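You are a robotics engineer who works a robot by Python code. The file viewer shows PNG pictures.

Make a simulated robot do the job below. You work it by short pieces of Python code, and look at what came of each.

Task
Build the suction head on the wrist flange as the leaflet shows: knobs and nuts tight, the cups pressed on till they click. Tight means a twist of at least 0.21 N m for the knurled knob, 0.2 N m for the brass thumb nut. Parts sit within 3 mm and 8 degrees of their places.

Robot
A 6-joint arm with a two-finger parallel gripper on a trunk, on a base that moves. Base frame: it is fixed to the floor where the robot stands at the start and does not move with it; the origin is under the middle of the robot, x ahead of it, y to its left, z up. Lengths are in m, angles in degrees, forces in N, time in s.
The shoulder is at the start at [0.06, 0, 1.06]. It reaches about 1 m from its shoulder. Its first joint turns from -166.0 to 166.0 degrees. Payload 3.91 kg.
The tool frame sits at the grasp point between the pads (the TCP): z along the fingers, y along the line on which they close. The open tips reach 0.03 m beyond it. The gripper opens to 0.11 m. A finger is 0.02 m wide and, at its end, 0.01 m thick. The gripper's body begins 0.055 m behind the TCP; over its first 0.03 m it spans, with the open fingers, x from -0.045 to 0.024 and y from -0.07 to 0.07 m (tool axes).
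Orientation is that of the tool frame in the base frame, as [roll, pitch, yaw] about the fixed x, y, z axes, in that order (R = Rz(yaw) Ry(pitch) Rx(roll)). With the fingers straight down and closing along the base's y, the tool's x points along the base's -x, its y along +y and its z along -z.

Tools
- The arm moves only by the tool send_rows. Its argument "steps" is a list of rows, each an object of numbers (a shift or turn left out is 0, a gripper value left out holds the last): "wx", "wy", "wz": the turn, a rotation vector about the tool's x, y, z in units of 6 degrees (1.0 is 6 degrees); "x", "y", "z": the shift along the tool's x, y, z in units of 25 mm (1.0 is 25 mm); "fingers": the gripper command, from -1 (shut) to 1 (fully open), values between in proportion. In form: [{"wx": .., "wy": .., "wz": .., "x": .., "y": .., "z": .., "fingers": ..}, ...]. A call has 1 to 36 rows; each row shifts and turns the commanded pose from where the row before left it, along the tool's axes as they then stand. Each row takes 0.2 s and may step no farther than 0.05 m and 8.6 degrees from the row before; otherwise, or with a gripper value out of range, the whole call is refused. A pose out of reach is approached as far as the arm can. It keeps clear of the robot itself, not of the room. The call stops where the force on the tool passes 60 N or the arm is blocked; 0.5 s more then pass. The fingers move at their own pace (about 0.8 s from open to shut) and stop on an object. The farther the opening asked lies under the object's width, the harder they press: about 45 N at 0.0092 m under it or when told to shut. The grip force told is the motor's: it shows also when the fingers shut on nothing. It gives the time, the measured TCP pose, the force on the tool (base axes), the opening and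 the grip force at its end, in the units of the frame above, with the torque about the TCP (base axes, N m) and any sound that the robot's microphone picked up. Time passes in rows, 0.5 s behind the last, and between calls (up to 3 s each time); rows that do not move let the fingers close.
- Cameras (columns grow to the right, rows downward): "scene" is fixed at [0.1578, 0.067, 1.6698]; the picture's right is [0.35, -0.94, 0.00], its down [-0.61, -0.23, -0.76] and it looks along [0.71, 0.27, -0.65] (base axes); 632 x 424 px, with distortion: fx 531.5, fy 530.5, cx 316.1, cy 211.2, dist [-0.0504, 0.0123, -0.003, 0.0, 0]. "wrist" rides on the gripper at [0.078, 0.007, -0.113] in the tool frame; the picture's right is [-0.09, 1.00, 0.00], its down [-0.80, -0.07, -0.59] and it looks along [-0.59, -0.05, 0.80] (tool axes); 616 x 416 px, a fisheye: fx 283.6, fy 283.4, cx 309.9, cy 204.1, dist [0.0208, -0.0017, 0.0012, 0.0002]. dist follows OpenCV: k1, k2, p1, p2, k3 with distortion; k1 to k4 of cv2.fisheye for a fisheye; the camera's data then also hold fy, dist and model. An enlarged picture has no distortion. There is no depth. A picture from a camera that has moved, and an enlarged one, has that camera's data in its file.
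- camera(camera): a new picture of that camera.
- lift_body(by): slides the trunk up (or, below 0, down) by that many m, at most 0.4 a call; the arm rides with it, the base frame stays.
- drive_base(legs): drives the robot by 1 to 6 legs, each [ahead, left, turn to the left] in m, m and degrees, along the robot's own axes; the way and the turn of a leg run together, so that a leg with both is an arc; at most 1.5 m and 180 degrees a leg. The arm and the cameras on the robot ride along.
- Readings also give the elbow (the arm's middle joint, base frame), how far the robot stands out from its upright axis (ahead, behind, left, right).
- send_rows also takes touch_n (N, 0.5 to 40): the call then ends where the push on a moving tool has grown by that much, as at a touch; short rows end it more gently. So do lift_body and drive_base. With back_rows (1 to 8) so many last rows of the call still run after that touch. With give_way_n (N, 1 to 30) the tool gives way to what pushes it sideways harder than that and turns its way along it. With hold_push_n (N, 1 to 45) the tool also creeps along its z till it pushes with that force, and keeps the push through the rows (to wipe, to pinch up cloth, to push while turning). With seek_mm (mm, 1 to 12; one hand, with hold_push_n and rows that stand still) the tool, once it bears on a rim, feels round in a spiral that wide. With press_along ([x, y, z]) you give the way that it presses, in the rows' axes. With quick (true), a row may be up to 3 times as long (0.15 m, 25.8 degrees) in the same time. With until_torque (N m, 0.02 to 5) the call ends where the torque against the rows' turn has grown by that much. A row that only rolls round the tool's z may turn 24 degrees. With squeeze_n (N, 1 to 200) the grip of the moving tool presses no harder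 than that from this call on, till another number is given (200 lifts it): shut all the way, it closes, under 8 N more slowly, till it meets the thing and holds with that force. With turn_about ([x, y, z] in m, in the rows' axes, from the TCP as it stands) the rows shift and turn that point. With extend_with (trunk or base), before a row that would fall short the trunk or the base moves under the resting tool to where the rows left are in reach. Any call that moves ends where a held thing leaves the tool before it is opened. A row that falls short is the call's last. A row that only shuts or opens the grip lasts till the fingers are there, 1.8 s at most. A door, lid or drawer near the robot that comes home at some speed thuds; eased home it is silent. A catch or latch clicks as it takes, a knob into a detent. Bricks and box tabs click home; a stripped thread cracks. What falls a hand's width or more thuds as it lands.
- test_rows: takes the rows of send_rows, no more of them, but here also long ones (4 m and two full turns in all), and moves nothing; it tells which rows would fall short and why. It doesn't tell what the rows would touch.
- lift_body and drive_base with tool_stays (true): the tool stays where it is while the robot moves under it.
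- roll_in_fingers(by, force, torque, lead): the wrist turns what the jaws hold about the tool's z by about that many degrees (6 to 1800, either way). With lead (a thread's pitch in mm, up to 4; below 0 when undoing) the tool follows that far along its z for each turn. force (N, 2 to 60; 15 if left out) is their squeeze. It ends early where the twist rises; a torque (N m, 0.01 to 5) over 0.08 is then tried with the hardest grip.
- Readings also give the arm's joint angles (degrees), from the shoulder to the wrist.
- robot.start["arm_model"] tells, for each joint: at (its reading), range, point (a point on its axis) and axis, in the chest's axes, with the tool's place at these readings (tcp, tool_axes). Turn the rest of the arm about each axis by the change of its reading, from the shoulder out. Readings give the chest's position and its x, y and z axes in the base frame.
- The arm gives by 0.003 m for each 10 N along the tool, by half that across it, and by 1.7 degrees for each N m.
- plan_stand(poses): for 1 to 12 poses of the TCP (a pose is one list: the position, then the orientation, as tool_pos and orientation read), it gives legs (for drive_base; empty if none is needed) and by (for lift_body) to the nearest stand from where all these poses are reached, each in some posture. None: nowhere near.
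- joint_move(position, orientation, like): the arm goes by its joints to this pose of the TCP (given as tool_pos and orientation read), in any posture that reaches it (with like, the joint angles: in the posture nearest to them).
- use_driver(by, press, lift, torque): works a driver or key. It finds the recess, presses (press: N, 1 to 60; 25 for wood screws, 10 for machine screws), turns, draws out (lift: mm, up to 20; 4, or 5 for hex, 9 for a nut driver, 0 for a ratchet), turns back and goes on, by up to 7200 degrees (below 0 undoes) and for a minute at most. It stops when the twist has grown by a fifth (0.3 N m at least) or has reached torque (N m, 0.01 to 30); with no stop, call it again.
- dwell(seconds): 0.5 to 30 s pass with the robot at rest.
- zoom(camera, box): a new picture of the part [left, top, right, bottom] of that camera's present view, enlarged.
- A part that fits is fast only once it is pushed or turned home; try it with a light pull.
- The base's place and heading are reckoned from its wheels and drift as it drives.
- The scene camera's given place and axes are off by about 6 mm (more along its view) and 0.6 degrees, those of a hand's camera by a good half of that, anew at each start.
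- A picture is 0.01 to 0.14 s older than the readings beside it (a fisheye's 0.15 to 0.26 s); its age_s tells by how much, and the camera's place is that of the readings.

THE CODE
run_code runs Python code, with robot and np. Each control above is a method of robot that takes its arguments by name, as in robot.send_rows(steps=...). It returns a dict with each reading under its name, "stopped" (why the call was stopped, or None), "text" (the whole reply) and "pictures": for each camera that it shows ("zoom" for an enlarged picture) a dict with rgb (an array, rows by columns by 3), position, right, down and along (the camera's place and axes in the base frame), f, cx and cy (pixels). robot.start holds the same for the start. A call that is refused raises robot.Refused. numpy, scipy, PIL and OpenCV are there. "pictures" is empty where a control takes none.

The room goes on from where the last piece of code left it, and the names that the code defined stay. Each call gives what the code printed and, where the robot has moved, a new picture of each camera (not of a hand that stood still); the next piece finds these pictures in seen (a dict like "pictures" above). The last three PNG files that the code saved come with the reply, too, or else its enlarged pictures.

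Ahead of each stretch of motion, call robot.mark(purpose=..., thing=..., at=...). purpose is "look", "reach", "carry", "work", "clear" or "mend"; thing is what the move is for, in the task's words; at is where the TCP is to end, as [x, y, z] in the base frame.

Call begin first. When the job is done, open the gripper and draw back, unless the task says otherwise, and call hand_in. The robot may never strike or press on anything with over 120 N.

Request:
begin()

```text
The code runs in /workdir/runs/start0.
t: 0.0
tool_pos: [0.4349, 0.062, 1.1415]
orientation: [-180.0, 0.1, -179.9]
wrist_force: [-0.1, 1.0, 0.6]
ft_torque: [-0.01, -0.02, 0.02]
finger_gap: 0.1096
finger_force: 0.1
joint angles: [-19.2, 11.9, 0.0, 93.7, 0.0, 74.4, 19.2]
elbow: [0.0989, 0.0129, 1.4935]
trunk travel left (down, up): [-0.475, 0.065]
robot x, y, heading: [-0.0019, 0.0022, 0.0]
stands out: [0.48, 0.28, 0.28, 0.28]
chest position: [0.0, 0.0011, 1.0611]
chest axes: [[1.0, 0.0, -0.0004], [0.0, 1.0, -0.0002], [0.0004, 0.0002, 1.0]]
at 0 s; pictures: scene, wrist
```

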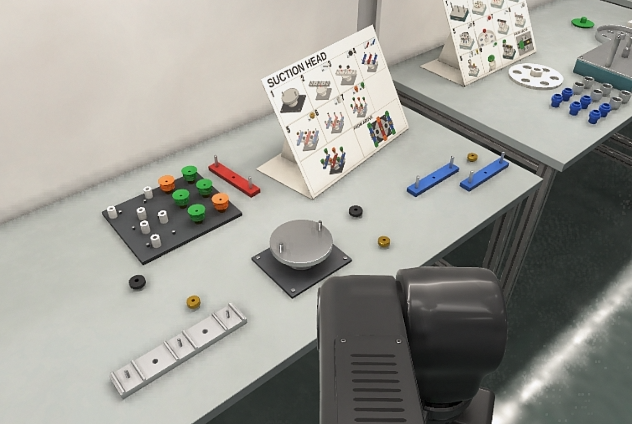

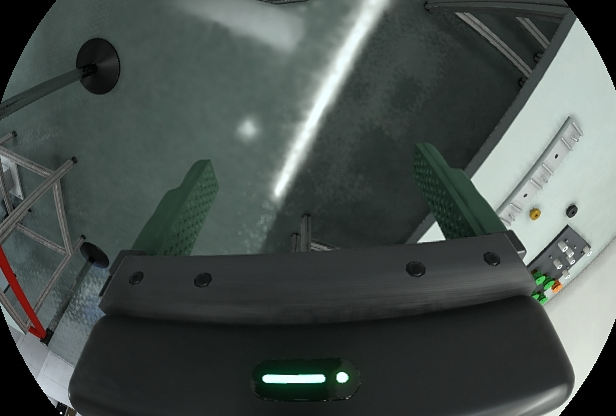

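```python
print(robot.start.keys())
print(robot.start['text'])
print(robot.start['arm_model'])
from PIL import Image
def sv(p,name): Image.fromarray(p['rgb']).save(name)
r=robot.zoom(camera='scene',box=[255,20,415,200]); print(r['text']); 
z=r['pictures']['zoom']; print({k:v for k,v in z.items() if k!='rgb'}, z['rgb'].shape)
sv(z,'leaf.png')
```

```text
dict_keys(['stopped', 'text', 't', 'tool_pos', 'orientation', 'wrist_force', 'ft_torque', 'finger_gap', 'finger_force', 'joint angles', 'elbow', 'trunk travel left (down, up)', 'robot x, y, heading', 'stands out', 'chest position', 'chest axes', 'pictures', 'arm_model'])
t: 0.0
tool_pos: [0.4349, 0.062, 1.1415]
orientation: [-180.0, 0.1, -179.9]
wrist_force: [-0.1, 1.0, 0.6]
ft_torque: [-0.01, -0.02, 0.02]
finger_gap: 0.1096
finger_force: 0.1
joint angles: [-19.2, 11.9, 0.0, 93.7, 0.0, 74.4, 19.2]
elbow: [0.0989, 0.0129, 1.4935]
trunk travel left (down, up): [-0.475, 0.065]
robot x, y, heading: [-0.0019, 0.0022, 0.0]
stands out: [0.48, 0.28, 0.28, 0.28]
chest position: [0.0, 0.0011, 1.0611]
chest axes: [[1.0, 0.0, -0.0004], [0.0, 1.0, -0.0002], [0.0004, 0.0002, 1.0]]
{'at': [-19.22, 11.89, 0.0, 93.7, 0.0, 74.41, 19.21], 'range': [[-164.0, 164.0], [-84.0, 118.0], [0.0, 0.0], [2.0, 152.0], [-164.0, 164.0], [-115.0, 115.0], [-172.0, 172.0]], 'point': [[0.0596, -0.0002, -0.1799], [0.0596, -0.0003, 0.0001], [0.0846, 0.0085, 0.1264], [0.0968, 0.0127, 0.4312], [0.1889, 0.0448, 0.3522], [0.433, 0.061, 0.2865], [0.4331, 0.061, 0.2165]], 'axis': [[0.0004, 0.0002, -1.0], [-0.3292, 0.9443, 0.0001], [0.0, 0.0, 0.0], [-0.3292, 0.9443, 0.0001], [0.9096, 0.3171, -0.2683], [-0.3292, 0.9443, 0.0], [0.0004, 0.0002, -1.0]], 'slides': [False, False, False, False, False, False, False], 'tcp': [0.4331, 0.061, 0.0815], 'tool_axes': [[-1.0, -0.0001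, -0.0004], [-0.0001, 1.0, 0.0002], [0.0004, 0.0002, -1.0]]}
2.32 times; it has an f, cx and cy of its own
{'position': array([0.1578, 0.067 , 1.6698]), 'right': array([ 0.3485, -0.9373,  0.    ]), 'down': array([-0.6072, -0.2258, -0.7618]), 'along': array([ 0.7141,  0.2655, -0.6478]), 'f': 1235.3, 'cx': 271.7, 'cy': 447.2, 'age_s': 0.032} (421, 632, 3)
at 0 s; pictures: leaf.png
```

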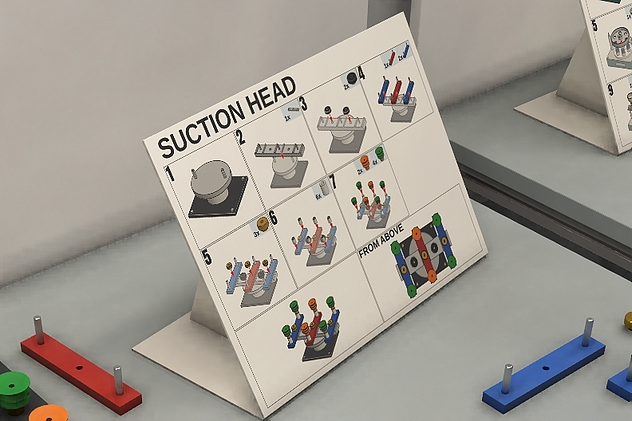

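```python
def zoom(cam,box,name):
    r=robot.zoom(camera=cam,box=box); z=r['pictures']['zoom']; sv(z,name); print(name,r['text'],z['f'],z['cx'],z['cy'],z['rgb'].shape); return z
za=zoom('scene',[262,60,362,127],'a.png')
zb=zoom('scene',[310,25,410,92],'b.png')
zc=zoom('scene',[285,90,385,157],'c.png')
```

```text
a.png 6.25 times; it has an f, cx and cy of its own 3319.7 341.6 948.1 (421, 632, 3)
b.png 6.21 times; it has an f, cx and cy of its own 3299.1 41.9 1162.7 (421, 632, 3)
c.png 6.26 times; it has an f, cx and cy of its own 3328.0 197.3 761.0 (421, 632, 3)
at 0 s; pictures: a.png, b.png, c.png
```

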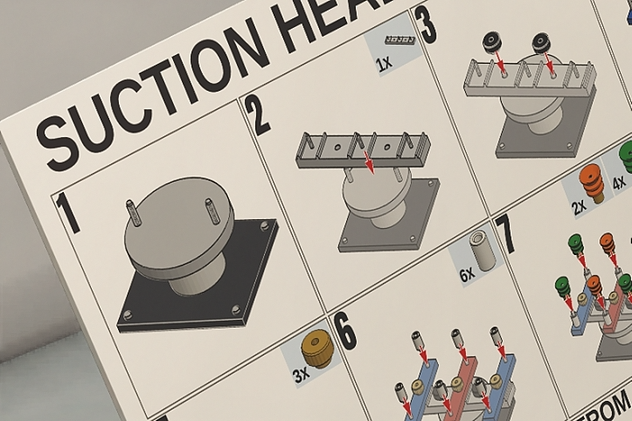

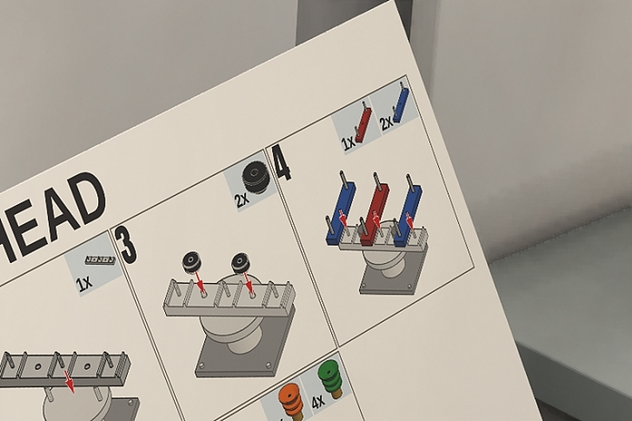

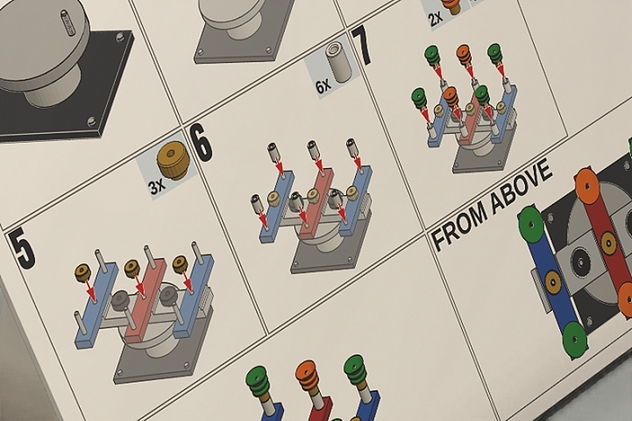

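```python
zd=zoom('scene',[300,130,380,184],'a.png')
ze=zoom('scene',[340,100,420,154],'b.png')
zf=zoom('scene',[95,155,265,270],'c.png')
```

```text
a.png 7.78 times; it has an f, cx and cy of its own 4132.8 130.0 632.9 (421, 632, 3)
b.png 7.76 times; it has an f, cx and cy of its own 4126.4 -181.4 866.0 (421, 632, 3)
c.png 3.62 times; it has an f, cx and cy of its own 1926.1 813.2 204.5 (421, 632, 3)
at 0 s; pictures: a.png, b.png, c.png
```

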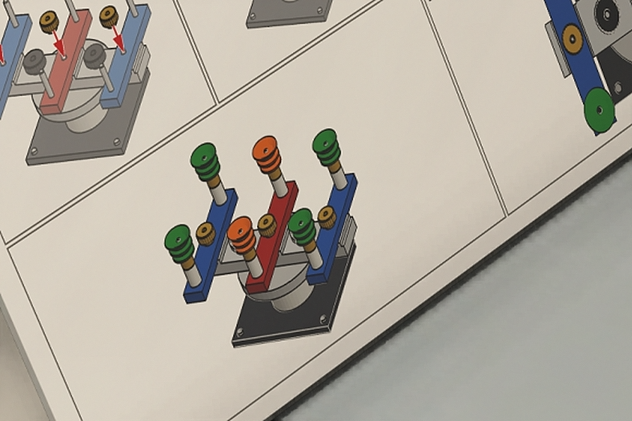

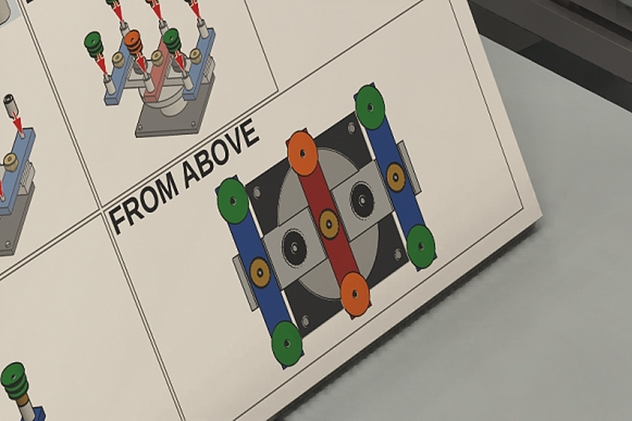

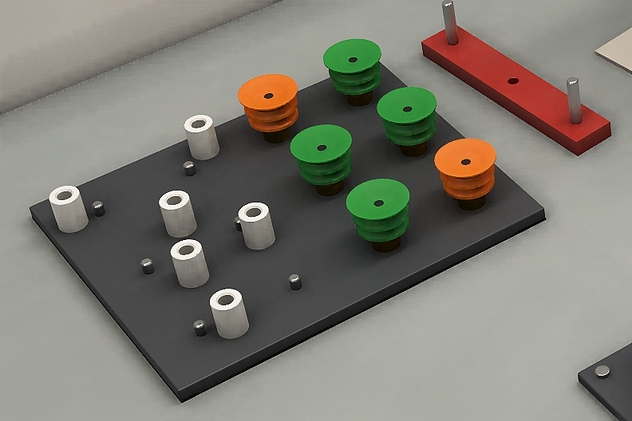

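```python
zg=zoom('scene',[240,200,400,306],'a.png')
zh=zoom('scene',[90,265,290,400],'b.png')
zi=zoom('scene',[400,135,520,215],'c.png')
```

```text
a.png 3.93 times; it has an f, cx and cy of its own 2091.3 300.3 45.0 (421, 632, 3)
b.png 3.03 times; it has an f, cx and cy of its own 1611.7 704.3 -163.9 (421, 632, 3)
c.png 5.21 times; it has an f, cx and cy of its own 2767.2 -437.5 399.3 (421, 632, 3)
at 0 s; pictures: a.png, b.png, c.png
```

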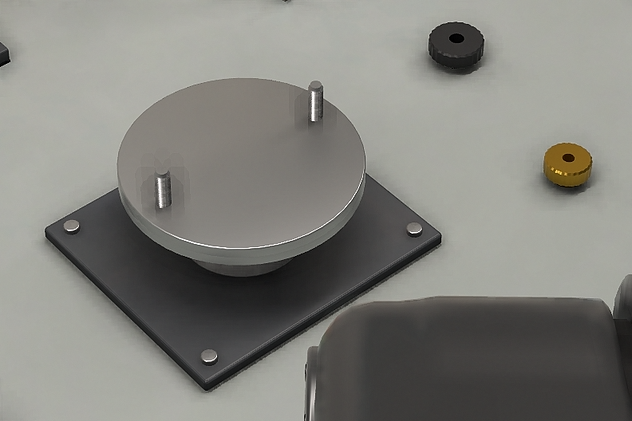

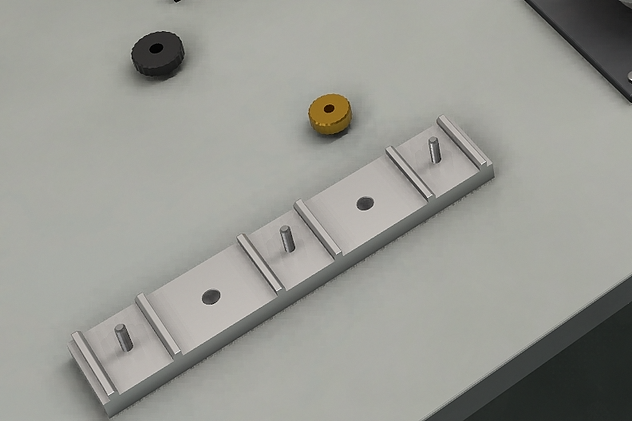

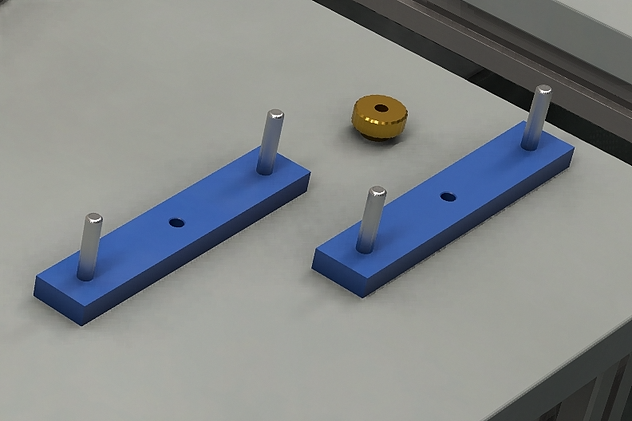

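```python
for c in ('scene','wrist'): print(c,{k:v for k,v in robot.start['pictures'][c].items() if k!='rgb'})
w0=zoom('wrist',[485,105,605,235],'a.png')
print({k:v for k,v in w0.items() if k!='rgb'})
w1=zoom('wrist',[510,210,610,310],'b.png')
print({k:v for k,v in w1.items() if k!='rgb'})
print({k:v for k,v in zh.items() if k!='rgb'})
```

```text
scene {'position': array([0.1578, 0.067 , 1.6698]), 'right': array([ 0.3485, -0.9373,  0.    ]), 'down': array([-0.6072, -0.2258, -0.7618]), 'along': array([ 0.7141,  0.2655, -0.6478]), 'f': 531.5, 'cx': 316.1, 'cy': 211.2, 'fy': 530.5, 'dist': array([-0.0504,  0.0123, -0.003 ,  0.    ,  0.    ]), 'model': 'radial', 'age_s': 0.032}
wrist {'position': array([0.3555, 0.0684, 1.254 ]), 'right': array([ 0.0887,  0.996 , -0.0016]), 'down': array([ 0.8006, -0.0703,  0.595 ]), 'along': array([ 0.5926, -0.0541, -0.8037]), 'f': 283.6, 'cx': 309.9, 'cy': 204.1, 'fy': 283.4, 'dist': array([ 0.0208, -0.0017,  0.0012,  0.0002]), 'model': 'fisheye', 'age_s': 0.175}
a.png 2.10 times; it has an f, cx and cy of its own 595.3 -420.4 431.0 (616, 616, 3)
{'position': array([0.3555, 0.0684, 1.254 ]), 'right': array([ 0.0887,  0.996 , -0.0016]), 'down': array([ 0.8006, -0.0703,  0.595 ]), 'along': array([ 0.5926, -0.0541, -0.8037]), 'f': 595.3, 'cx': -420.4, 'cy': 431.0, 'age_s': 0.175}
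b.png 2.20 times; it has an f, cx and cy of its own 622.7 -523.3 99.0 (616, 616, 3)
{'position': array([0.3555, 0.0684, 1.254 ]), 'right': array([ 0.0887,  0.996 , -0.0016]), 'down': array([ 0.8006, -0.0703,  0.595 ]), 'along': array([ 0.5926, -0.0541, -0.8037]), 'f': 622.7, 'cx': -523.3, 'cy': 99.0, 'age_s': 0.175}
{'position': array([0.1578, 0.067 , 1.6698]), 'right': array([ 0.3485, -0.9373,  0.    ]), 'down': array([-0.6072, -0.2258, -0.7618]), 'along': array([ 0.7141,  0.2655, -0.6478]), 'f': 1611.7, 'cx': 704.3, 'cy': -163.9, 'age_s': 0.032}
at 0 s; pictures: a.png, b.png
```

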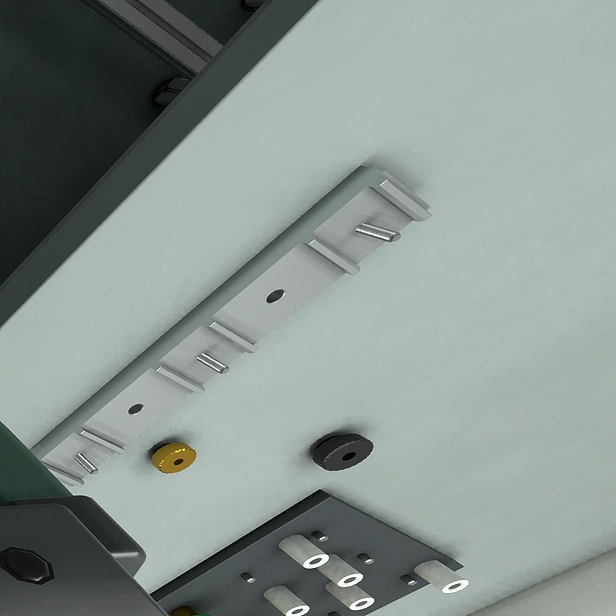

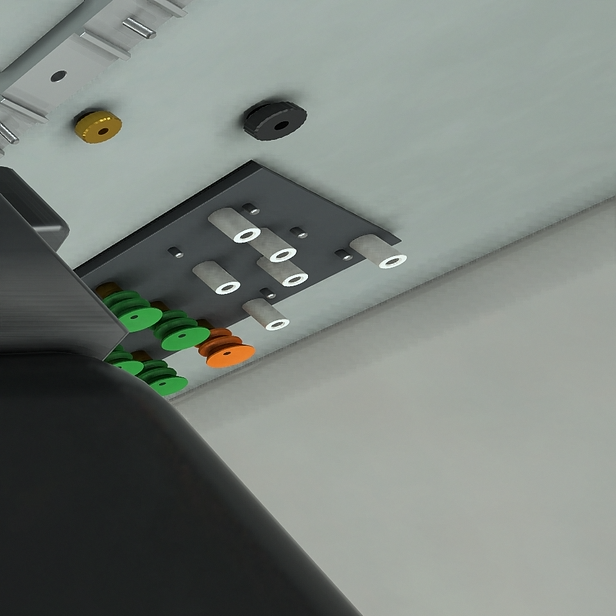

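```python
import cv2
from scipy.spatial.transform import Rotation as Rot
np.set_printoptions(precision=4,suppress=True,linewidth=150)
def ray(p,u,v):
    if 'model' in p and p.get('model')=='fisheye':
        K=np.array([[p['f'],0,p['cx']],[0,p['fy'],p['cy']],[0,0,1.]])
        x,y=cv2.fisheye.undistortPoints(np.array([[[u,v]]],float),K,np.array(p['dist'],float))[0,0]
    elif 'model' in p:
        K=np.array([[p['f'],0,p['cx']],[0,p['fy'],p['cy']],[0,0,1.]])
        x,y=cv2.undistortPoints(np.array([[[u,v]]],float),K,np.array(p['dist'],float))[0,0]
    else:
        x=(u-p['cx'])/p['f']; y=(v-p['cy'])/p['f']
    d=x*np.array(p['right'])+y*np.array(p['down'])+np.array(p['along'])
    return np.array(p['position'],float),d/np.linalg.norm(d)
def tri(*obs):
    A=np.zeros((3,3));b=np.zeros(3);rs=[]
    for p,u,v in obs:
        o,d=ray(p,u,v);M=np.eye(3)-np.outer(d,d);A+=M;b+=M@o;rs.append((o,M))
    X=np.linalg.solve(A,b)
    return X,[round(1000*np.linalg.norm(M@(X-o)),1) for o,M in rs]
def onz(p,u,v,z):
    o,d=ray(p,u,v);return o+d*(z-o[2])/d[2]
for n,a,b in [('holeL',(211,297),(275,296)),('holeR',(365,204),(136,409)),('studL',(120,328),(396,237)),('studM',(285,229),(225,370)),('studR',(433,141),(95,471)),('nut',(329,108),(178,461)),('knob',(156,48),(348,457))]:
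    print(n,tri((zh,*a),(w0,*b)))
for n,a,b in [('sp1',(227,299),(247,235)),('sp2',(186,249),(284,254)),('sp3',(175,199),(296,278)),('sp4',(65,195),(394,260)),('sp5',(254,211),(227,287)),('sp6',(199,124),(277,324)),('or',(268,96),(227,353))]:
    print(n,tri((zf,*a),(w1,*b)))
```

```text
holeL (array([0.5551, 0.5107, 0.8833]), [np.float64(2.9), np.float64(2.9)])
holeR (array([0.6397, 0.4591, 0.8861]), [np.float64(2.6), np.float64(2.6)])
studL (array([0.5113, 0.5346, 0.9035]), [np.float64(2.9), np.float64(2.9)])
studM (array([0.5972, 0.4842, 0.9046]), [np.float64(2.6), np.float64(2.6)])
studR (array([0.6814, 0.4334, 0.9064]), [np.float64(2.2), np.float64(2.2)])
nut (array([0.6968, 0.5175, 0.8847]), [np.float64(2.2), np.float64(2.2)])
knob (array([0.7031, 0.6495, 0.8844]), [np.float64(3.3), np.float64(3.3)])
sp1 (array([0.8067, 0.6699, 0.9041]), [np.float64(2.3), np.float64(2.3)])
sp2 (array([0.8362, 0.7183, 0.9032]), [np.float64(2.2), np.float64(2.2)])
sp3 (array([0.8732, 0.7521, 0.9026]), [np.float64(1.7), np.float64(1.7)])
sp4 (array([0.8529, 0.8178, 0.9032]), [np.float64(2.2), np.float64(2.2)])
sp5 (array([0.8816, 0.7004, 0.902 ]), [np.float64(2.3), np.float64(2.3)])
sp6 (array([0.9432, 0.7809, 0.903 ]), [np.float64(2.8), np.float64(2.8)])
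or (array([0.9756, 0.7478, 0.9115]), [np.float64(3.0), np.float64(3.0)])
at 0 s; pictures: none, as the robot has not moved
```

```python
S0=robot.start['pictures']['scene']
ZT=0.872
for n,p,u,v,h in [('edge1',S0,192,423,0),('edge2',S0,316,340,0),('edge3',S0,470,227,0),('corner',S0,541,178,0),
 ('flbase1',zg,46,232,.006),('flbase2',zg,206,384,.006),('flbase3',zg,441,238,.006),
 ('knob2',zg,457,38,.012),('nut2',zg,568,158,.012),('nut3',zi,381,108,.012),
 ('blue1',zi,176,222,.01),('blue1a',zi,85,277,.01),('blue1b',zi,265,171,.01),('blue2',zi,448,197,.01),('blue2a',zi,366,249,.01),('blue2b',zi,529,147,.01),
 ('red',zf,513,81,.01),('reda',zf,452,42,.01),('redb',zf,576,121,.01),
 ('cupG1',zf,352,60,.04),('cupG2',zf,406,109,.04),('cupG3',zf,320,148,.04),('cupG4',zf,378,203,.04),('cupO1',zf,268,96,.04),('cupO2',zf,465,162,.04),
 ('leafA',S0,310,199,0),('leafB',S0,409,129,0),('leafC',S0,257,169,0)]:
    print(n,onz(p,u,v,ZT+h))
for h in (.04,.05,.06,.07): print(h,onz(zg,164,206,ZT+h),onz(zg,316,119,ZT+h))
print(robot.plan_stand(poses=[[0.6,0.485,0.88,180,0,150],[0.83,0.33,0.95,180,0,150],[1.2,0.05,0.88,180,0,150],[0.87,0.82,0.89,180,0,150],[1.05,0.7,0.89,180,0,150]]))
```

```text
edge1 [0.4795 0.3971 0.872 ]
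edge2 [0.6993 0.2685 0.872 ]
edge3 [1.1059 0.0505 0.872 ]
corner [ 1.3553 -0.0931  0.872 ]
flbase1 [0.8407 0.4644 0.878 ]
flbase2 [0.7737 0.3454 0.878 ]
flbase3 [0.9093 0.2672 0.878 ]
knob2 [1.0617 0.3057 0.884 ]
nut2 [0.9857 0.2191 0.884 ]
nut3 [1.3776 0.0837 0.884 ]
blue1 [1.2498 0.1619 0.882 ]
blue1a [1.1927 0.1934 0.882 ]
blue1b [1.3062 0.1292 0.882 ]
blue2 [1.3153 0.0431 0.882 ]
blue2a [1.2598 0.0743 0.882 ]
blue2b [1.3717 0.0108 0.882 ]
red [1.0768 0.6274 0.882 ]
reda [1.1028 0.6885 0.882 ]
redb [1.0516 0.5677 0.882 ]
cupG1 [1.0254 0.7173 0.912 ]
cupG2 [0.9908 0.6569 0.912 ]
cupG3 [0.9365 0.6875 0.912 ]
cupG4 [0.9023 0.626  0.912 ]
cupO1 [0.9717 0.7479 0.912 ]
cupO2 [0.9558 0.5953 0.912 ]
leafA [1.0743 0.4233 0.872 ]
leafB [1.4671 0.2724 0.872 ]
leafC [1.1409 0.5938 0.872 ]
0.04 [0.8493 0.3987 0.912 ] [0.9386 0.3483 0.912 ]
0.05 [0.8402 0.3943 0.922 ] [0.9283 0.3446 0.922 ]
0.06 [0.8311 0.3899 0.932 ] [0.918  0.3409 0.932 ]
0.07 [0.8219 0.3856 0.942 ] [0.9077 0.3372 0.942 ]
{'stopped': None, 'text': 'legs: [[0.675, 0.225, 0.0]]\nby: -0.2', 'legs': [[0.675, 0.225, 0.0]], 'by': -0.2, 'pictures': {}}
at 0 s; pictures: scene, wrist
```

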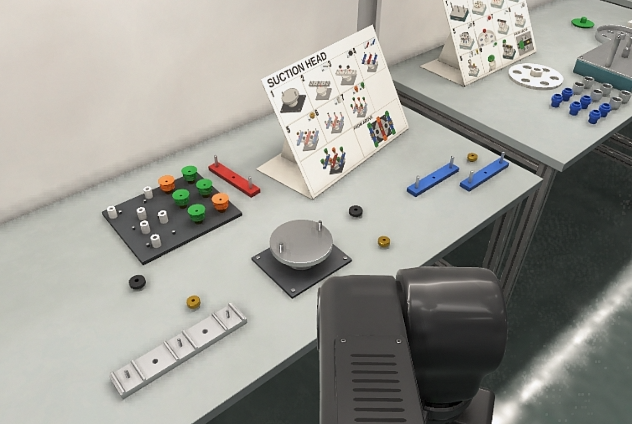

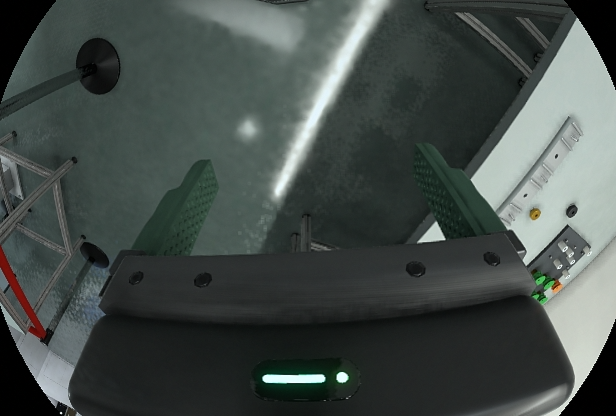

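```python
q1=zoom('scene',[400,170,632,424],'a.png')
q2=zoom('wrist',[400,0,600,170],'b.png')
q3=zoom('wrist',[220,160,480,280],'c.png')
```

```text
a.png 1.61 times; it has an f, cx and cy of its own 857.4 95.3 66.6 (421, 632, 3)
b.png 1.08 times; it has an f, cx and cy of its own 305.0 -38.2 653.8 (616, 616, 3)
c.png 2.11 times; it has an f, cx and cy of its own 597.4 200.0 268.0 (616, 616, 3)
at 0 s; pictures: a.png, b.png, c.png
```

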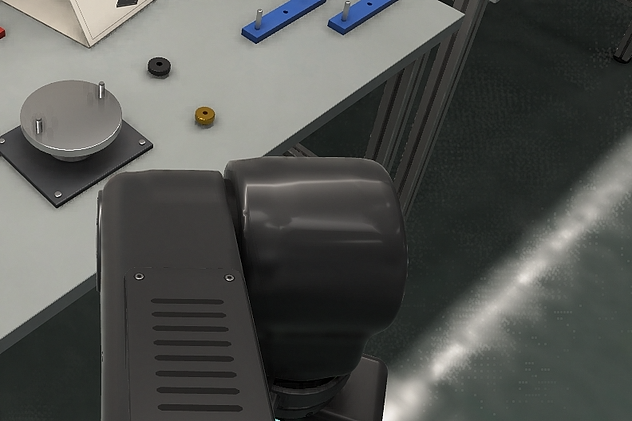

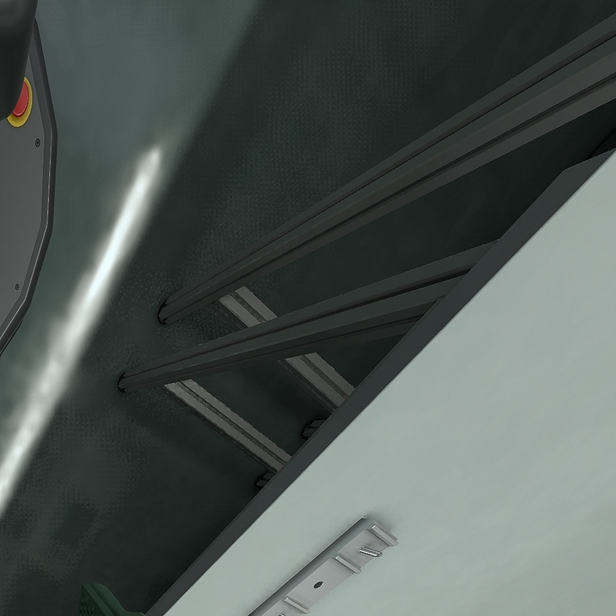

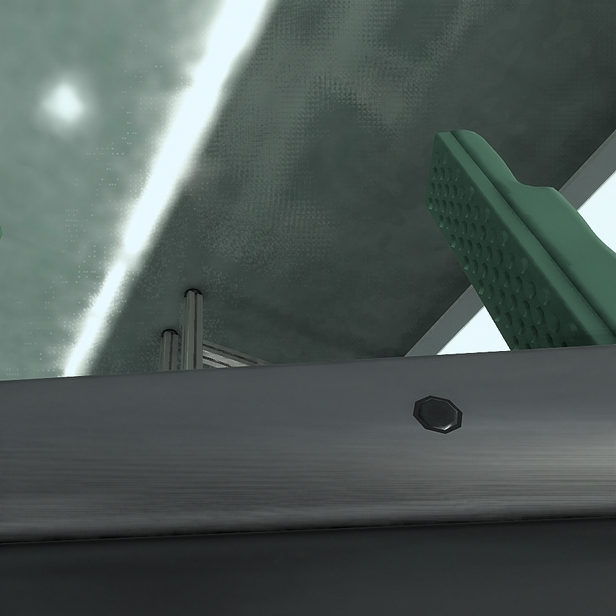

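```python
q4=zoom('wrist',[130,0,490,60],'a.png')
W0=robot.start['pictures']['wrist']
U=np.array([np.cos(np.radians(-29.2)),np.sin(np.radians(-29.2)),0]);V=np.array([-U[1],U[0],0])
for n,p,u,v in [('legL1',q2,122,384),('legL2',q2,162,314),('legR1',q3,193,292),('legR2',q3,170,332)]:
    X=onz(p,u,v,0);print(n,X,X@U,X@V)
for n,p,u,v in [('e',q2,170,616),('e',q2,616,160),('e',w0,0,326),('e',w0,318,0)]:
    X=onz(p,u,v,ZT);print(n,X,X@U,X@V)
```

```text
a.png 1.19 times; it has an f, cx and cy of its own 338.2 307.6 576.2 (616, 616, 3)
legL1 [0.2905 0.5689 0.    ] -0.024006530414588414 0.638356739683009
legL2 [0.1495 0.6477 0.    ] -0.18550534962519358 0.6383113323015215
legR1 [ 1.3585 -0.0419  0.    ] 1.206348101754139 0.6261930994521103
legR2 [ 1.4977 -0.1208  0.    ] 1.3663254313492725 0.6251936947104961
e [0.5964 0.3443 0.872 ] 0.3526058103295377 0.5914787891279965
e [0.2447 0.5422 0.872 ] -0.05089261603819829 0.5927251660915882
e [0.5713 0.3462 0.872 ] 0.3298188288686874 0.5809576798475372
e [0.3935 0.4491 0.872 ] 0.12439897575788465 0.5839888013179535
at 0 s; pictures: a.png
```

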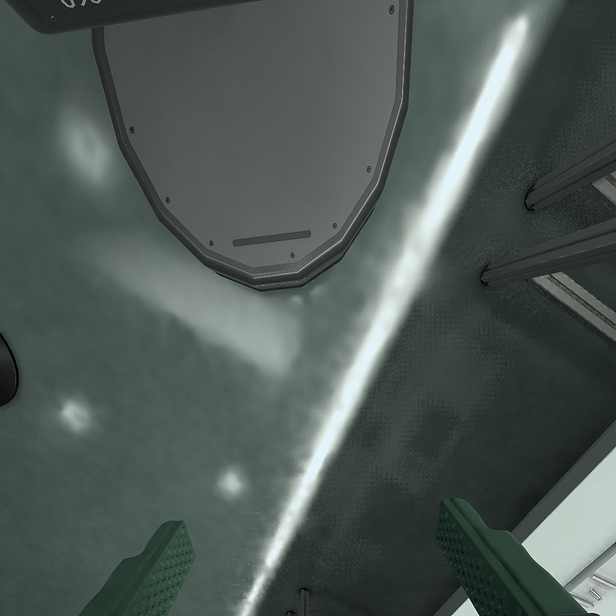

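```python
for u,v in [(0,3),(45,33),(150,17),(250,1)]:
    print((u,v),[onz(q4,u,v,z)[:2] for z in (1.1,1.0,0.9,0.8,0.7)])
for u,v in [(290,283),(95,40),(410,60),(130,160),(385,180)]:
    print((u,v),[onz(q4,u,v,z)[:2] for z in (0.1,0.2,0.3)])
q5=zoom('wrist',[110,0,510,10],'a.png')
```

```text
(0, 3) [array([ 0.2836, -0.0031]), array([ 0.237 , -0.0496]), array([ 0.1903, -0.096 ]), array([ 0.1436, -0.1424]), array([ 0.097 , -0.1889])]
(45, 33) [array([0.2887, 0.0058]), array([ 0.2454, -0.0348]), array([ 0.202 , -0.0755]), array([ 0.1587, -0.1161]), array([ 0.1153, -0.1568])]
(150, 17) [array([0.2889, 0.0338]), array([0.2457, 0.0113]), array([ 0.2025, -0.0112]), array([ 0.1592, -0.0337]), array([ 0.116 , -0.0562])]
(250, 1) [array([0.289 , 0.0596]), array([0.2458, 0.0538]), array([0.2026, 0.0481]), array([0.1594, 0.0423]), array([0.1162, 0.0366])]
(290, 283) [array([0.2627, 0.0291]), array([0.2708, 0.0325]), array([0.2788, 0.0359])]
(95, 40) [array([-0.1286, -0.3075]), array([-0.0867, -0.2749]), array([-0.0447, -0.2424])]
(410, 60) [array([-0.0506,  0.3075]), array([-0.0154,  0.2868]), array([0.0198, 0.2661])]
(130, 160) [array([ 0.0253, -0.3004]), array([ 0.0539, -0.2685]), array([ 0.0825, -0.2365])]
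(385, 180) [array([0.1057, 0.2654]), array([0.1273, 0.2483]), array([0.149 , 0.2312])]
a.png 1.02 times; it has an f, cx and cy of its own 290.1 307.6 582.1 (616, 616, 3)
at 0 s; pictures: a.png
```

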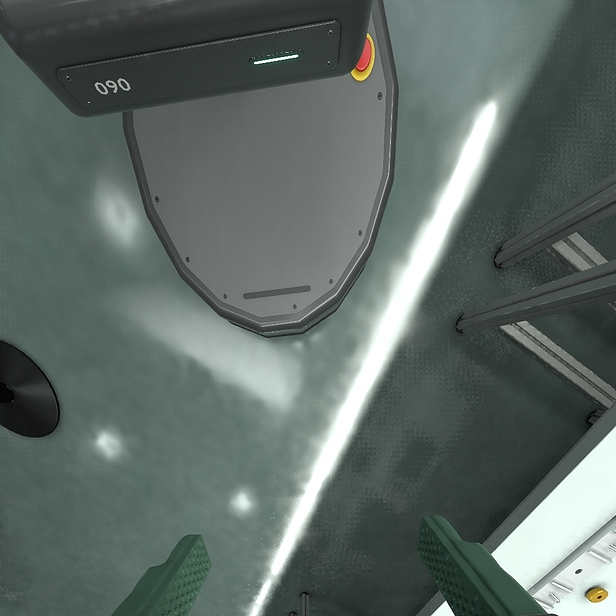

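```python
for z in (0.9,0.85,0.8,0.75,0.7,0.65,0.6):
    print(z,[onz(q5,u,v,z)[:2] for u,v in [(88,103),(333,67),(68,78),(333,30),(80,115),(355,72)]])
AM=robot.start['arm_model']
def fk(q,chest=np.zeros(3),Rc=np.eye(3)):
    R=np.eye(3);t=np.zeros(3);pts=[]
    for i in range(7):
        a=np.array(AM['axis'][i]);p=np.array(AM['point'][i])
        pts.append(chest+Rc@(R@p+t))
        if np.linalg.norm(a)<0.5: continue
        Ri=Rot.from_rotvec(a/np.linalg.norm(a)*np.radians(q[i]-AM['at'][i])).as_matrix()
        t=R@(p-Ri@p)+t;R=R@Ri
    return chest+Rc@(R@np.array(AM['tcp'])+t),Rc@R@np.array(AM['tool_axes']).T,pts
for j4 in (2,10,20,30,40,60,120,140,152):
    q=[0,0,0,j4,0,0,0];P,R,pts=fk(q);print(j4,np.linalg.norm(pts[5]-pts[1]))
```

```text
0.9 [array([ 0.1975, -0.0688]), array([0.1992, 0.0985]), array([ 0.1874, -0.0771]), array([0.1867, 0.0989]), array([ 0.2015, -0.0768]), array([0.2023, 0.1128])]
0.85 [array([ 0.1752, -0.0882]), array([0.1772, 0.1027]), array([ 0.1637, -0.0976]), array([0.1629, 0.1032]), array([ 0.1797, -0.0974]), array([0.1807, 0.1191])]
0.8 [array([ 0.1529, -0.1076]), array([0.1551, 0.1069]), array([ 0.1399, -0.1182]), array([0.139 , 0.1075]), array([ 0.1579, -0.1179]), array([0.159 , 0.1254])]
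0.75 [array([ 0.1306, -0.127 ]), array([0.133 , 0.1112]), array([ 0.1162, -0.1387]), array([0.1152, 0.1118]), array([ 0.1362, -0.1384]), array([0.1374, 0.1317])]
0.7 [array([ 0.1082, -0.1463]), array([0.111 , 0.1154]), array([ 0.0925, -0.1592]), array([0.0913, 0.1162]), array([ 0.1144, -0.1589]), array([0.1158, 0.1379])]
0.65 [array([ 0.0859, -0.1657]), array([0.0889, 0.1197]), array([ 0.0687, -0.1798]), array([0.0675, 0.1205]), array([ 0.0927, -0.1794]), array([0.0941, 0.1442])]
0.6 [array([ 0.0636, -0.1851]), array([0.0668, 0.1239]), array([ 0.045 , -0.2003]), array([0.0436, 0.1248]), array([ 0.0709, -0.1999]), array([0.0725, 0.1505])]
2 0.7907654164176436
10 0.7809663366210223
20 0.7634579398524288
30 0.7402382727706558
40 0.7114937294757661
60 0.6384063409497562
120 0.3209398448586331
140 0.1990224081287084
152 0.13302828664997313
at 0 s; pictures: none, as the robot has not moved
```

```python
th=np.radians(60.8)
C=0.53*U+0.36*V
D=C[:2]-np.array(robot.start['robot x, y, heading'][:2])
Vm=np.array([[np.sin(th),-(1-np.cos(th))],[1-np.cos(th),np.sin(th)]])/th
al=np.linalg.solve(Vm,D);print(C,al)
tcp_end=C+Rot.from_euler('z',th).apply([0.435,0.062,1.1415])
robot.mark(purpose='reach',thing='rail (stand at the bench)',at=[float(x) for x in tcp_end])
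r=robot.drive_base(legs=[[float(al[0]),float(al[1]),60.8]]);print(r['text']);last=r
```

```text
[0.6383 0.0557 0.    ] [ 0.6073 -0.2913]
t: 3.8
tool_pos: [0.7895, 0.4677, 1.1405]
orientation: [180.0, 0.0, -119.5]
wrist_force: [0.1, -0.2, 0.0]
ft_torque: [0.02, 0.01, 0.0]
finger_gap: 0.1096
finger_force: 0.0
joint angles: [-19.2, 11.8, 0.0, 93.7, 0.0, 74.5, 19.2]
elbow: [0.6651, 0.1527, 1.4929]
trunk travel left (down, up): [-0.475, 0.065]
robot x, y, heading: [0.6279, 0.061, 60.4]
stands out: [0.48, 0.28, 0.28, 0.28]
chest position: [0.6294, 0.0619, 1.0591]
chest axes: [[0.4922, 0.8705, -0.0002], [-0.8705, 0.4922, -0.0003], [-0.0002, 0.0003, 1.0]]
cut short: leg 1
at 4 s; pictures: scene, wrist
```

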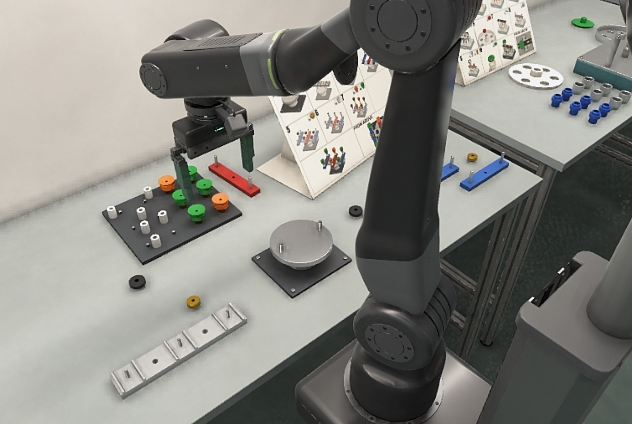

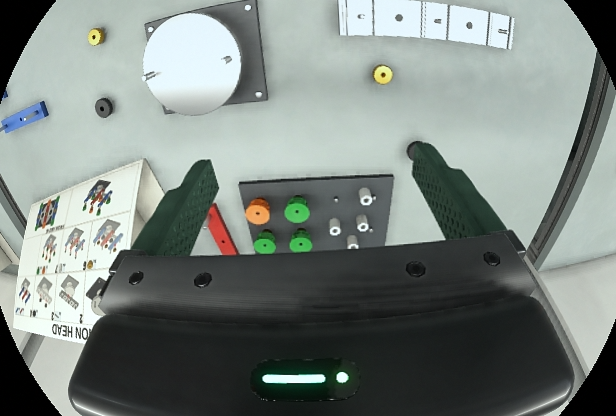

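```python
print(r['stopped'])
def proj(p,X):
    X=np.atleast_2d(np.array(X,float))-np.array(p['position'])
    c=np.stack([X@np.array(p['right']),X@np.array(p['down']),X@np.array(p['along'])],1)
    if p.get('model')=='fisheye':
        rr=np.hypot(c[:,0],c[:,1])+1e-12;t=np.arctan2(rr,c[:,2]);k=p['dist']
        td=t*(1+k[0]*t**2+k[1]*t**4+k[2]*t**6+k[3]*t**8)
        return np.stack([p['cx']+p['f']*td*c[:,0]/rr,p['cy']+p['fy']*td*c[:,1]/rr],1)
    x=c[:,0]/c[:,2];y=c[:,1]/c[:,2]
    if 'model' in p:
        k1,k2,p1,p2,k3=p['dist'];r2=x*x+y*y;s=1+k1*r2+k2*r2**2+k3*r2**3
        x,y=x*s+2*p1*x*y+p2*(r2+2*x*x),y*s+p1*(r2+2*y*y)+2*p2*x*y
        return np.stack([p['cx']+p['f']*x,p['cy']+p['fy']*y],1)
    return np.stack([p['cx']+p['f']*x,p['cy']+p['f']*y],1)
def zq(cam,box):
    return robot.zoom(camera=cam,box=[int(round(b)) for b in box])['pictures']['zoom']
W1=seen['wrist'];S1=seen['scene']
print({k:v for k,v in W1.items() if k!='rgb'})
w1a=zoom('wrist',[135,0,275,125],'a.png')
w1b=zoom('wrist',[335,0,520,95],'b.png')
w1c=zoom('wrist',[235,165,400,260],'c.png')
```

```text
None
{'position': array([0.7453, 0.4027, 1.2542]), 'right': array([-0.8234,  0.5674, -0.0006]), 'down': array([0.4565, 0.6631, 0.5932]), 'along': array([ 0.3369,  0.4882, -0.8051]), 'f': 283.6, 'cx': 309.9, 'cy': 204.1, 'fy': 283.4, 'dist': array([ 0.0208, -0.0017,  0.0012,  0.0002]), 'model': 'fisheye', 'age_s': 0.173}
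a.png 2.90 times; it has an f, cx and cy of its own 823.1 720.3 846.6 (616, 616, 3)
b.png 2.06 times; it has an f, cx and cy of its own 584.8 -54.5 751.9 (616, 616, 3)
c.png 3.59 times; it has an f, cx and cy of its own 1016.8 277.9 275.8 (616, 616, 3)
at 4 s; pictures: a.png, b.png, c.png
```

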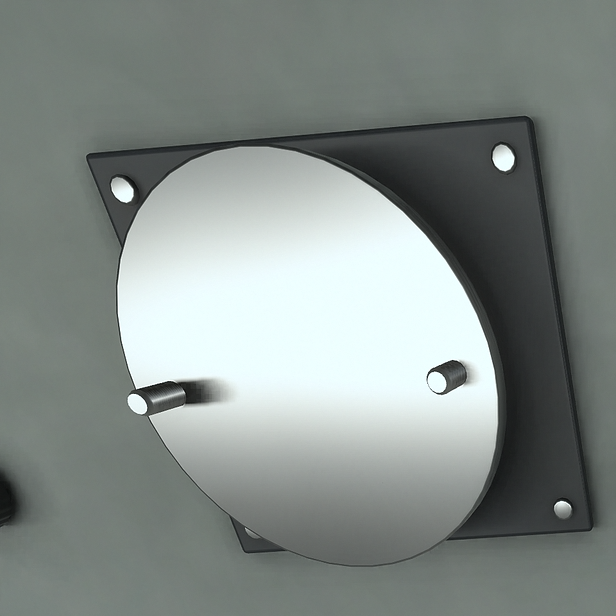

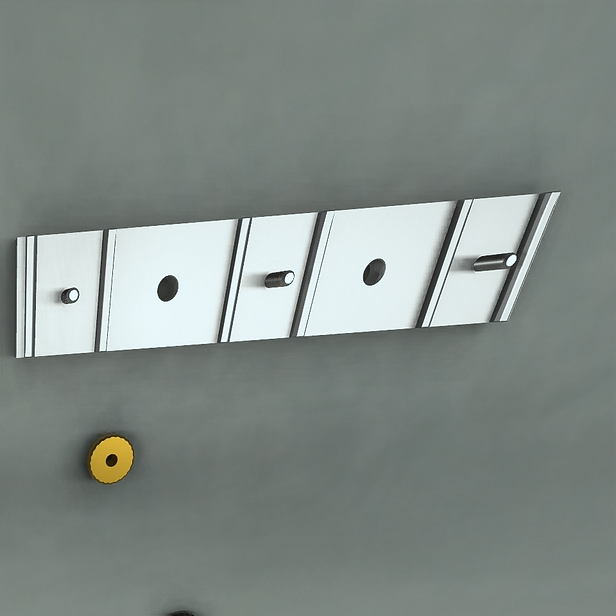

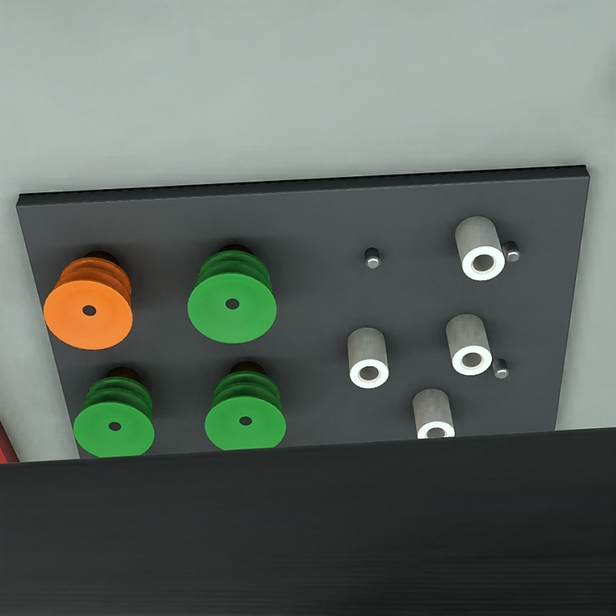

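```python
from scipy.optimize import least_squares
from scipy import ndimage as ndi
OBS=[]  # (name, viewid, cam kind, picture meta, u, v, sigma_px)
def meta(p): return {k:v for k,v in p.items() if k!='rgb'}
def add(name,view,p,u,v,s=1.0): OBS.append((name,view,meta(p),float(u),float(v),s))
for n,a,b,c in [('holeL',(211,297),(275,296),(374,272)),('holeR',(365,204),(136,409),(168,288)),('studL',(120,328),(397,237),(511,260)),('studM',(285,229),(226,370),(289,278)),('studR',(433,141),(96,471),(74,295)),('nut1',(329,108),(178,461),(112,460)),('knob1',(156,48),(348,457),None)]:
    add(n,'S',zh,*a);add(n,'W0',w0,*b)
    if c: add(n,'W1',w1b,*c)
for n,a,b,c in [('sp1',(227,299),(247,235),(483,263)),('sp2',(186,249),(284,254),(471,360)),('sp3',(175,199),(296,278),(436,433)),('sp4',(65,195),(394,260),None),('sp5',(254,211),(227,287),(369,373)),('sp6',(199,124),(277,324),None),('cupO1',(268,96),(227,353),None),
  ('cupO2',(465,162),None,(89,310)),('cupG4',(378,203),None,(232,303)),('cupG2',(406,109),None,(115,426)),('cupG3',(320,148),None,(245,421))]:
    add(n,'S',zf,*a)
    if b: add(n,'W0',w1,*b)
    if c: add(n,'W1',w1c,*c)
for n,a,c in [('fsL',(163,174),(436,383)),('fsR',(316,85),(138,404)),('scr1',(71,226),(563,508)),('scr2',(209,356),(503,157)),('scr3',(414,229),(122,189))]:
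    add(n,'S',zg,*a);add(n,'W1',w1a,*c)
CAL={'S':np.zeros(6),'W':np.zeros(6),'B':np.zeros(3),'V':{}}
def camR(p): return np.array([p['right'],p['down'],p['along']],float).T
def orth(R):
    u,s,vt=np.linalg.svd(R);return u@vt
def corr(p,view,cal=None):
    cal=cal or CAL
    q=dict(p);R=orth(camR(p));o=np.array(p['position'],float)
    d=cal['S'] if view=='S' else cal['W']
    o=o+R@d[:3];R=R@Rot.from_rotvec(d[3:]).as_matrix()
    if view in cal['V']:
        e=cal['V'][view];o=o+e[:3];R=Rot.from_rotvec(e[3:]).as_matrix()@R
    if view in('S','W0'):
        b=cal['B'];Rb=Rot.from_rotvec([0,0,b[2]]).as_matrix();c0=np.array([0.63,0.06,0])
        o=c0+Rb@(o-c0)+np.array([b[0],b[1],0]);R=Rb@R
    q['position']=o;q['right'],q['down'],q['along']=R.T
    return q
PTS={};PRI=[]
def BA(verbose=True,sv_t=0.0005,sv_r=0.0012):
    from collections import Counter
    cnt=Counter(o[0] for o in OBS)
    names=[n for n in cnt if len({o[1] for o in OBS if o[0]==n})>1]
    views=sorted({o[1] for o in OBS if o[1]!='S'})
    for n in names:
        if n not in PTS: PTS[n]=tri(*[(corr(o[2],o[1]),o[3],o[4]) for o in OBS if o[0]==n])[0]
    x0=np.concatenate([CAL['S'],CAL['W'],CAL['B']]+[CAL['V'].get(v,np.zeros(6)) for v in views]+[PTS[n] for n in names])
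    ob=[o for o in OBS if o[0] in names]
    idx=np.array([names.index(o[0]) for o in ob]);vl=['S']+views;vi=np.array([vl.index(o[1]) for o in ob])
    base={};nrm=[];sg=[]
    for o in ob:
        base.setdefault(o[1],o[2]);_,d=ray(o[2],o[3],o[4]);c=np.linalg.solve(camR(o[2]),d);nrm.append(c[:2]/c[2]);sg.append(o[5]/o[2]['f'])
    nrm=np.array(nrm);sg=np.array(sg)
    def unpack(x):
        cal={'S':x[:6],'W':x[6:12],'B':x[12:15],'V':{v:x[15+6*i:21+6*i] for i,v in enumerate(views)}}
        return cal,x[15+6*len(views):].reshape(-1,3)
    def res(x):
        cal,P=unpack(x)
        cs=[corr(base[v],v,cal) if v in base else None for v in vl]
        O=np.array([c['position'] if c else np.zeros(3) for c in cs]);RR=np.array([camR(c) if c else np.eye(3) for c in cs])
        c=np.einsum('ni,nij->nj',P[idx]-O[vi],RR[vi])
        e=((c[:,:2]/c[:,2:]-nrm)/sg[:,None]).ravel()
        pr=[cal['S']/np.array([.005,.005,.008,.008,.008,.008]),cal['W']/np.array([.003,.003,.004,.005,.005,.005]),cal['B']/np.array([.015,.015,.02])]
        pr+=[cal['V'][v]/np.array([sv_t]*3+[sv_r]*3) for v in views]
        PP=dict(zip(names,P))
        ex=[np.atleast_1d(f(PP)) for f in PRI]
        return np.concatenate([e]+pr+ex)
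    s=least_squares(res,x0,x_scale=0.001,loss='soft_l1',f_scale=2.0)
    cal,P=unpack(s.x);CAL.update(cal);PTS.update(dict(zip(names,P)))
    cov=np.linalg.inv(s.jac.T@s.jac);sd=np.sqrt(np.diag(cov))
    e=s.fun[:2*len(ob)].reshape(-1,2)
    if verbose:
        print('S',CAL['S'],'\nW',CAL['W'],'sd',sd[6:12],'\nB',CAL['B'],'rms',e.std())
        for v in views: print(v,CAL['V'][v]*1000)
        for i,n in enumerate(names):
            if verbose is True or n in verbose: print(n,PTS[n],'uv',round(PTS[n]@U,4),round(PTS[n]@V,4),'sd',(1000*sd[15+6*len(views):].reshape(-1,3)[i]).round(1))
        for o,ee in zip(ob,e):
            if np.abs(ee).max()>2.5: print('bad',o[0],o[1],ee)
BA()
```

```text
S [-0.0019 -0.0048  0.0082 -0.0052  0.0041 -0.0005] 
W [-0.0015 -0.0013 -0.0005 -0.0012 -0.0004 -0.0022] sd [0.0028 0.0028 0.0039 0.0037 0.0035 0.0038] 
B [ 0.0007 -0.0043 -0.0218] rms 0.36248904682824773
W0 [-0.0394 -0.0395 -0.0682  0.0051  0.0803  0.0229]
W1 [-0.0008  0.0047  0.0533  0.0708 -0.1581  0.0643]
holeL [0.5645 0.5026 0.8866] uv 0.2475 0.7142 sd [3.9 4.  8.5]
holeR [0.649  0.4519 0.8865] uv 0.3461 0.7111 sd [3.2 3.5 8.4]
studL [0.5219 0.528  0.9064] uv 0.198 0.7155 sd [4.4 4.2 8.2]
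studM [0.6067 0.4774 0.906 ] uv 0.2967 0.7127 sd [3.5 3.7 8.1]
studR [0.6913 0.4268 0.9054] uv 0.3952 0.7098 sd [3.1 3.4 8.1]
nut1 [0.7049 0.5066 0.8876] uv 0.3682 0.7861 sd [3.1 4.  8.4]
knob1 [0.7139 0.6368 0.887 ] uv 0.3125 0.9042 sd [3.6 5.9 8.6]
sp1 [0.8166 0.6545 0.9069] uv 0.3935 0.9697 sd [3.9 5.9 8.2]
sp2 [0.8463 0.7006 0.9064] uv 0.397 1.0244 sd [4.4 6.6 8.2]
sp3 [0.8819 0.7313 0.9073] uv 0.413 1.0686 sd [4.9 7.2 8.3]
sp4 [0.8628 0.796  0.908 ] uv 0.3648 1.1157 sd [5.  8.5 8.4]
sp5 [0.8888 0.6806 0.9066] uv 0.4438 1.0277 sd [4.9 6.4 8.2]
sp6 [0.9512 0.7583 0.9073] uv 0.4604 1.1259 sd [6.1 7.9 8.4]
cupO1 [0.9827 0.7254 0.9153] uv 0.5039 1.1126 sd [6.6 7.4 8.3]
cupO2 [0.9655 0.577  0.9137] uv 0.5613 0.9747 sd [6.2 5.2 8.5]
cupG4 [0.9125 0.608  0.9145] uv 0.4999 0.9759 sd [5.2 5.4 8.3]
cupG2 [1.0008 0.6365 0.9139] uv 0.5631 1.0438 sd [7.4 6.5 9. ]
cupG3 [0.9498 0.6695 0.912 ] uv 0.5025 1.0478 sd [6.  6.6 8.5]
fsL [0.8434 0.3794 0.9506] uv 0.5512 0.7427 sd [3.9 3.3 7.5]
fsR [0.9273 0.3288 0.953 ] uv 0.6491 0.7394 sd [5.  3.5 7.5]
scr1 [0.8549 0.4388 0.8831] uv 0.5322 0.8002 sd [4.1 3.5 8.5]
scr2 [0.7956 0.339  0.8828] uv 0.5291 0.6841 sd [3.5 3.4 8.5]
scr3 [0.9129 0.2689 0.8819] uv 0.6657 0.6801 sd [4.9 4.  8.5]
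at 4 s; pictures: none, as the robot has not moved
```

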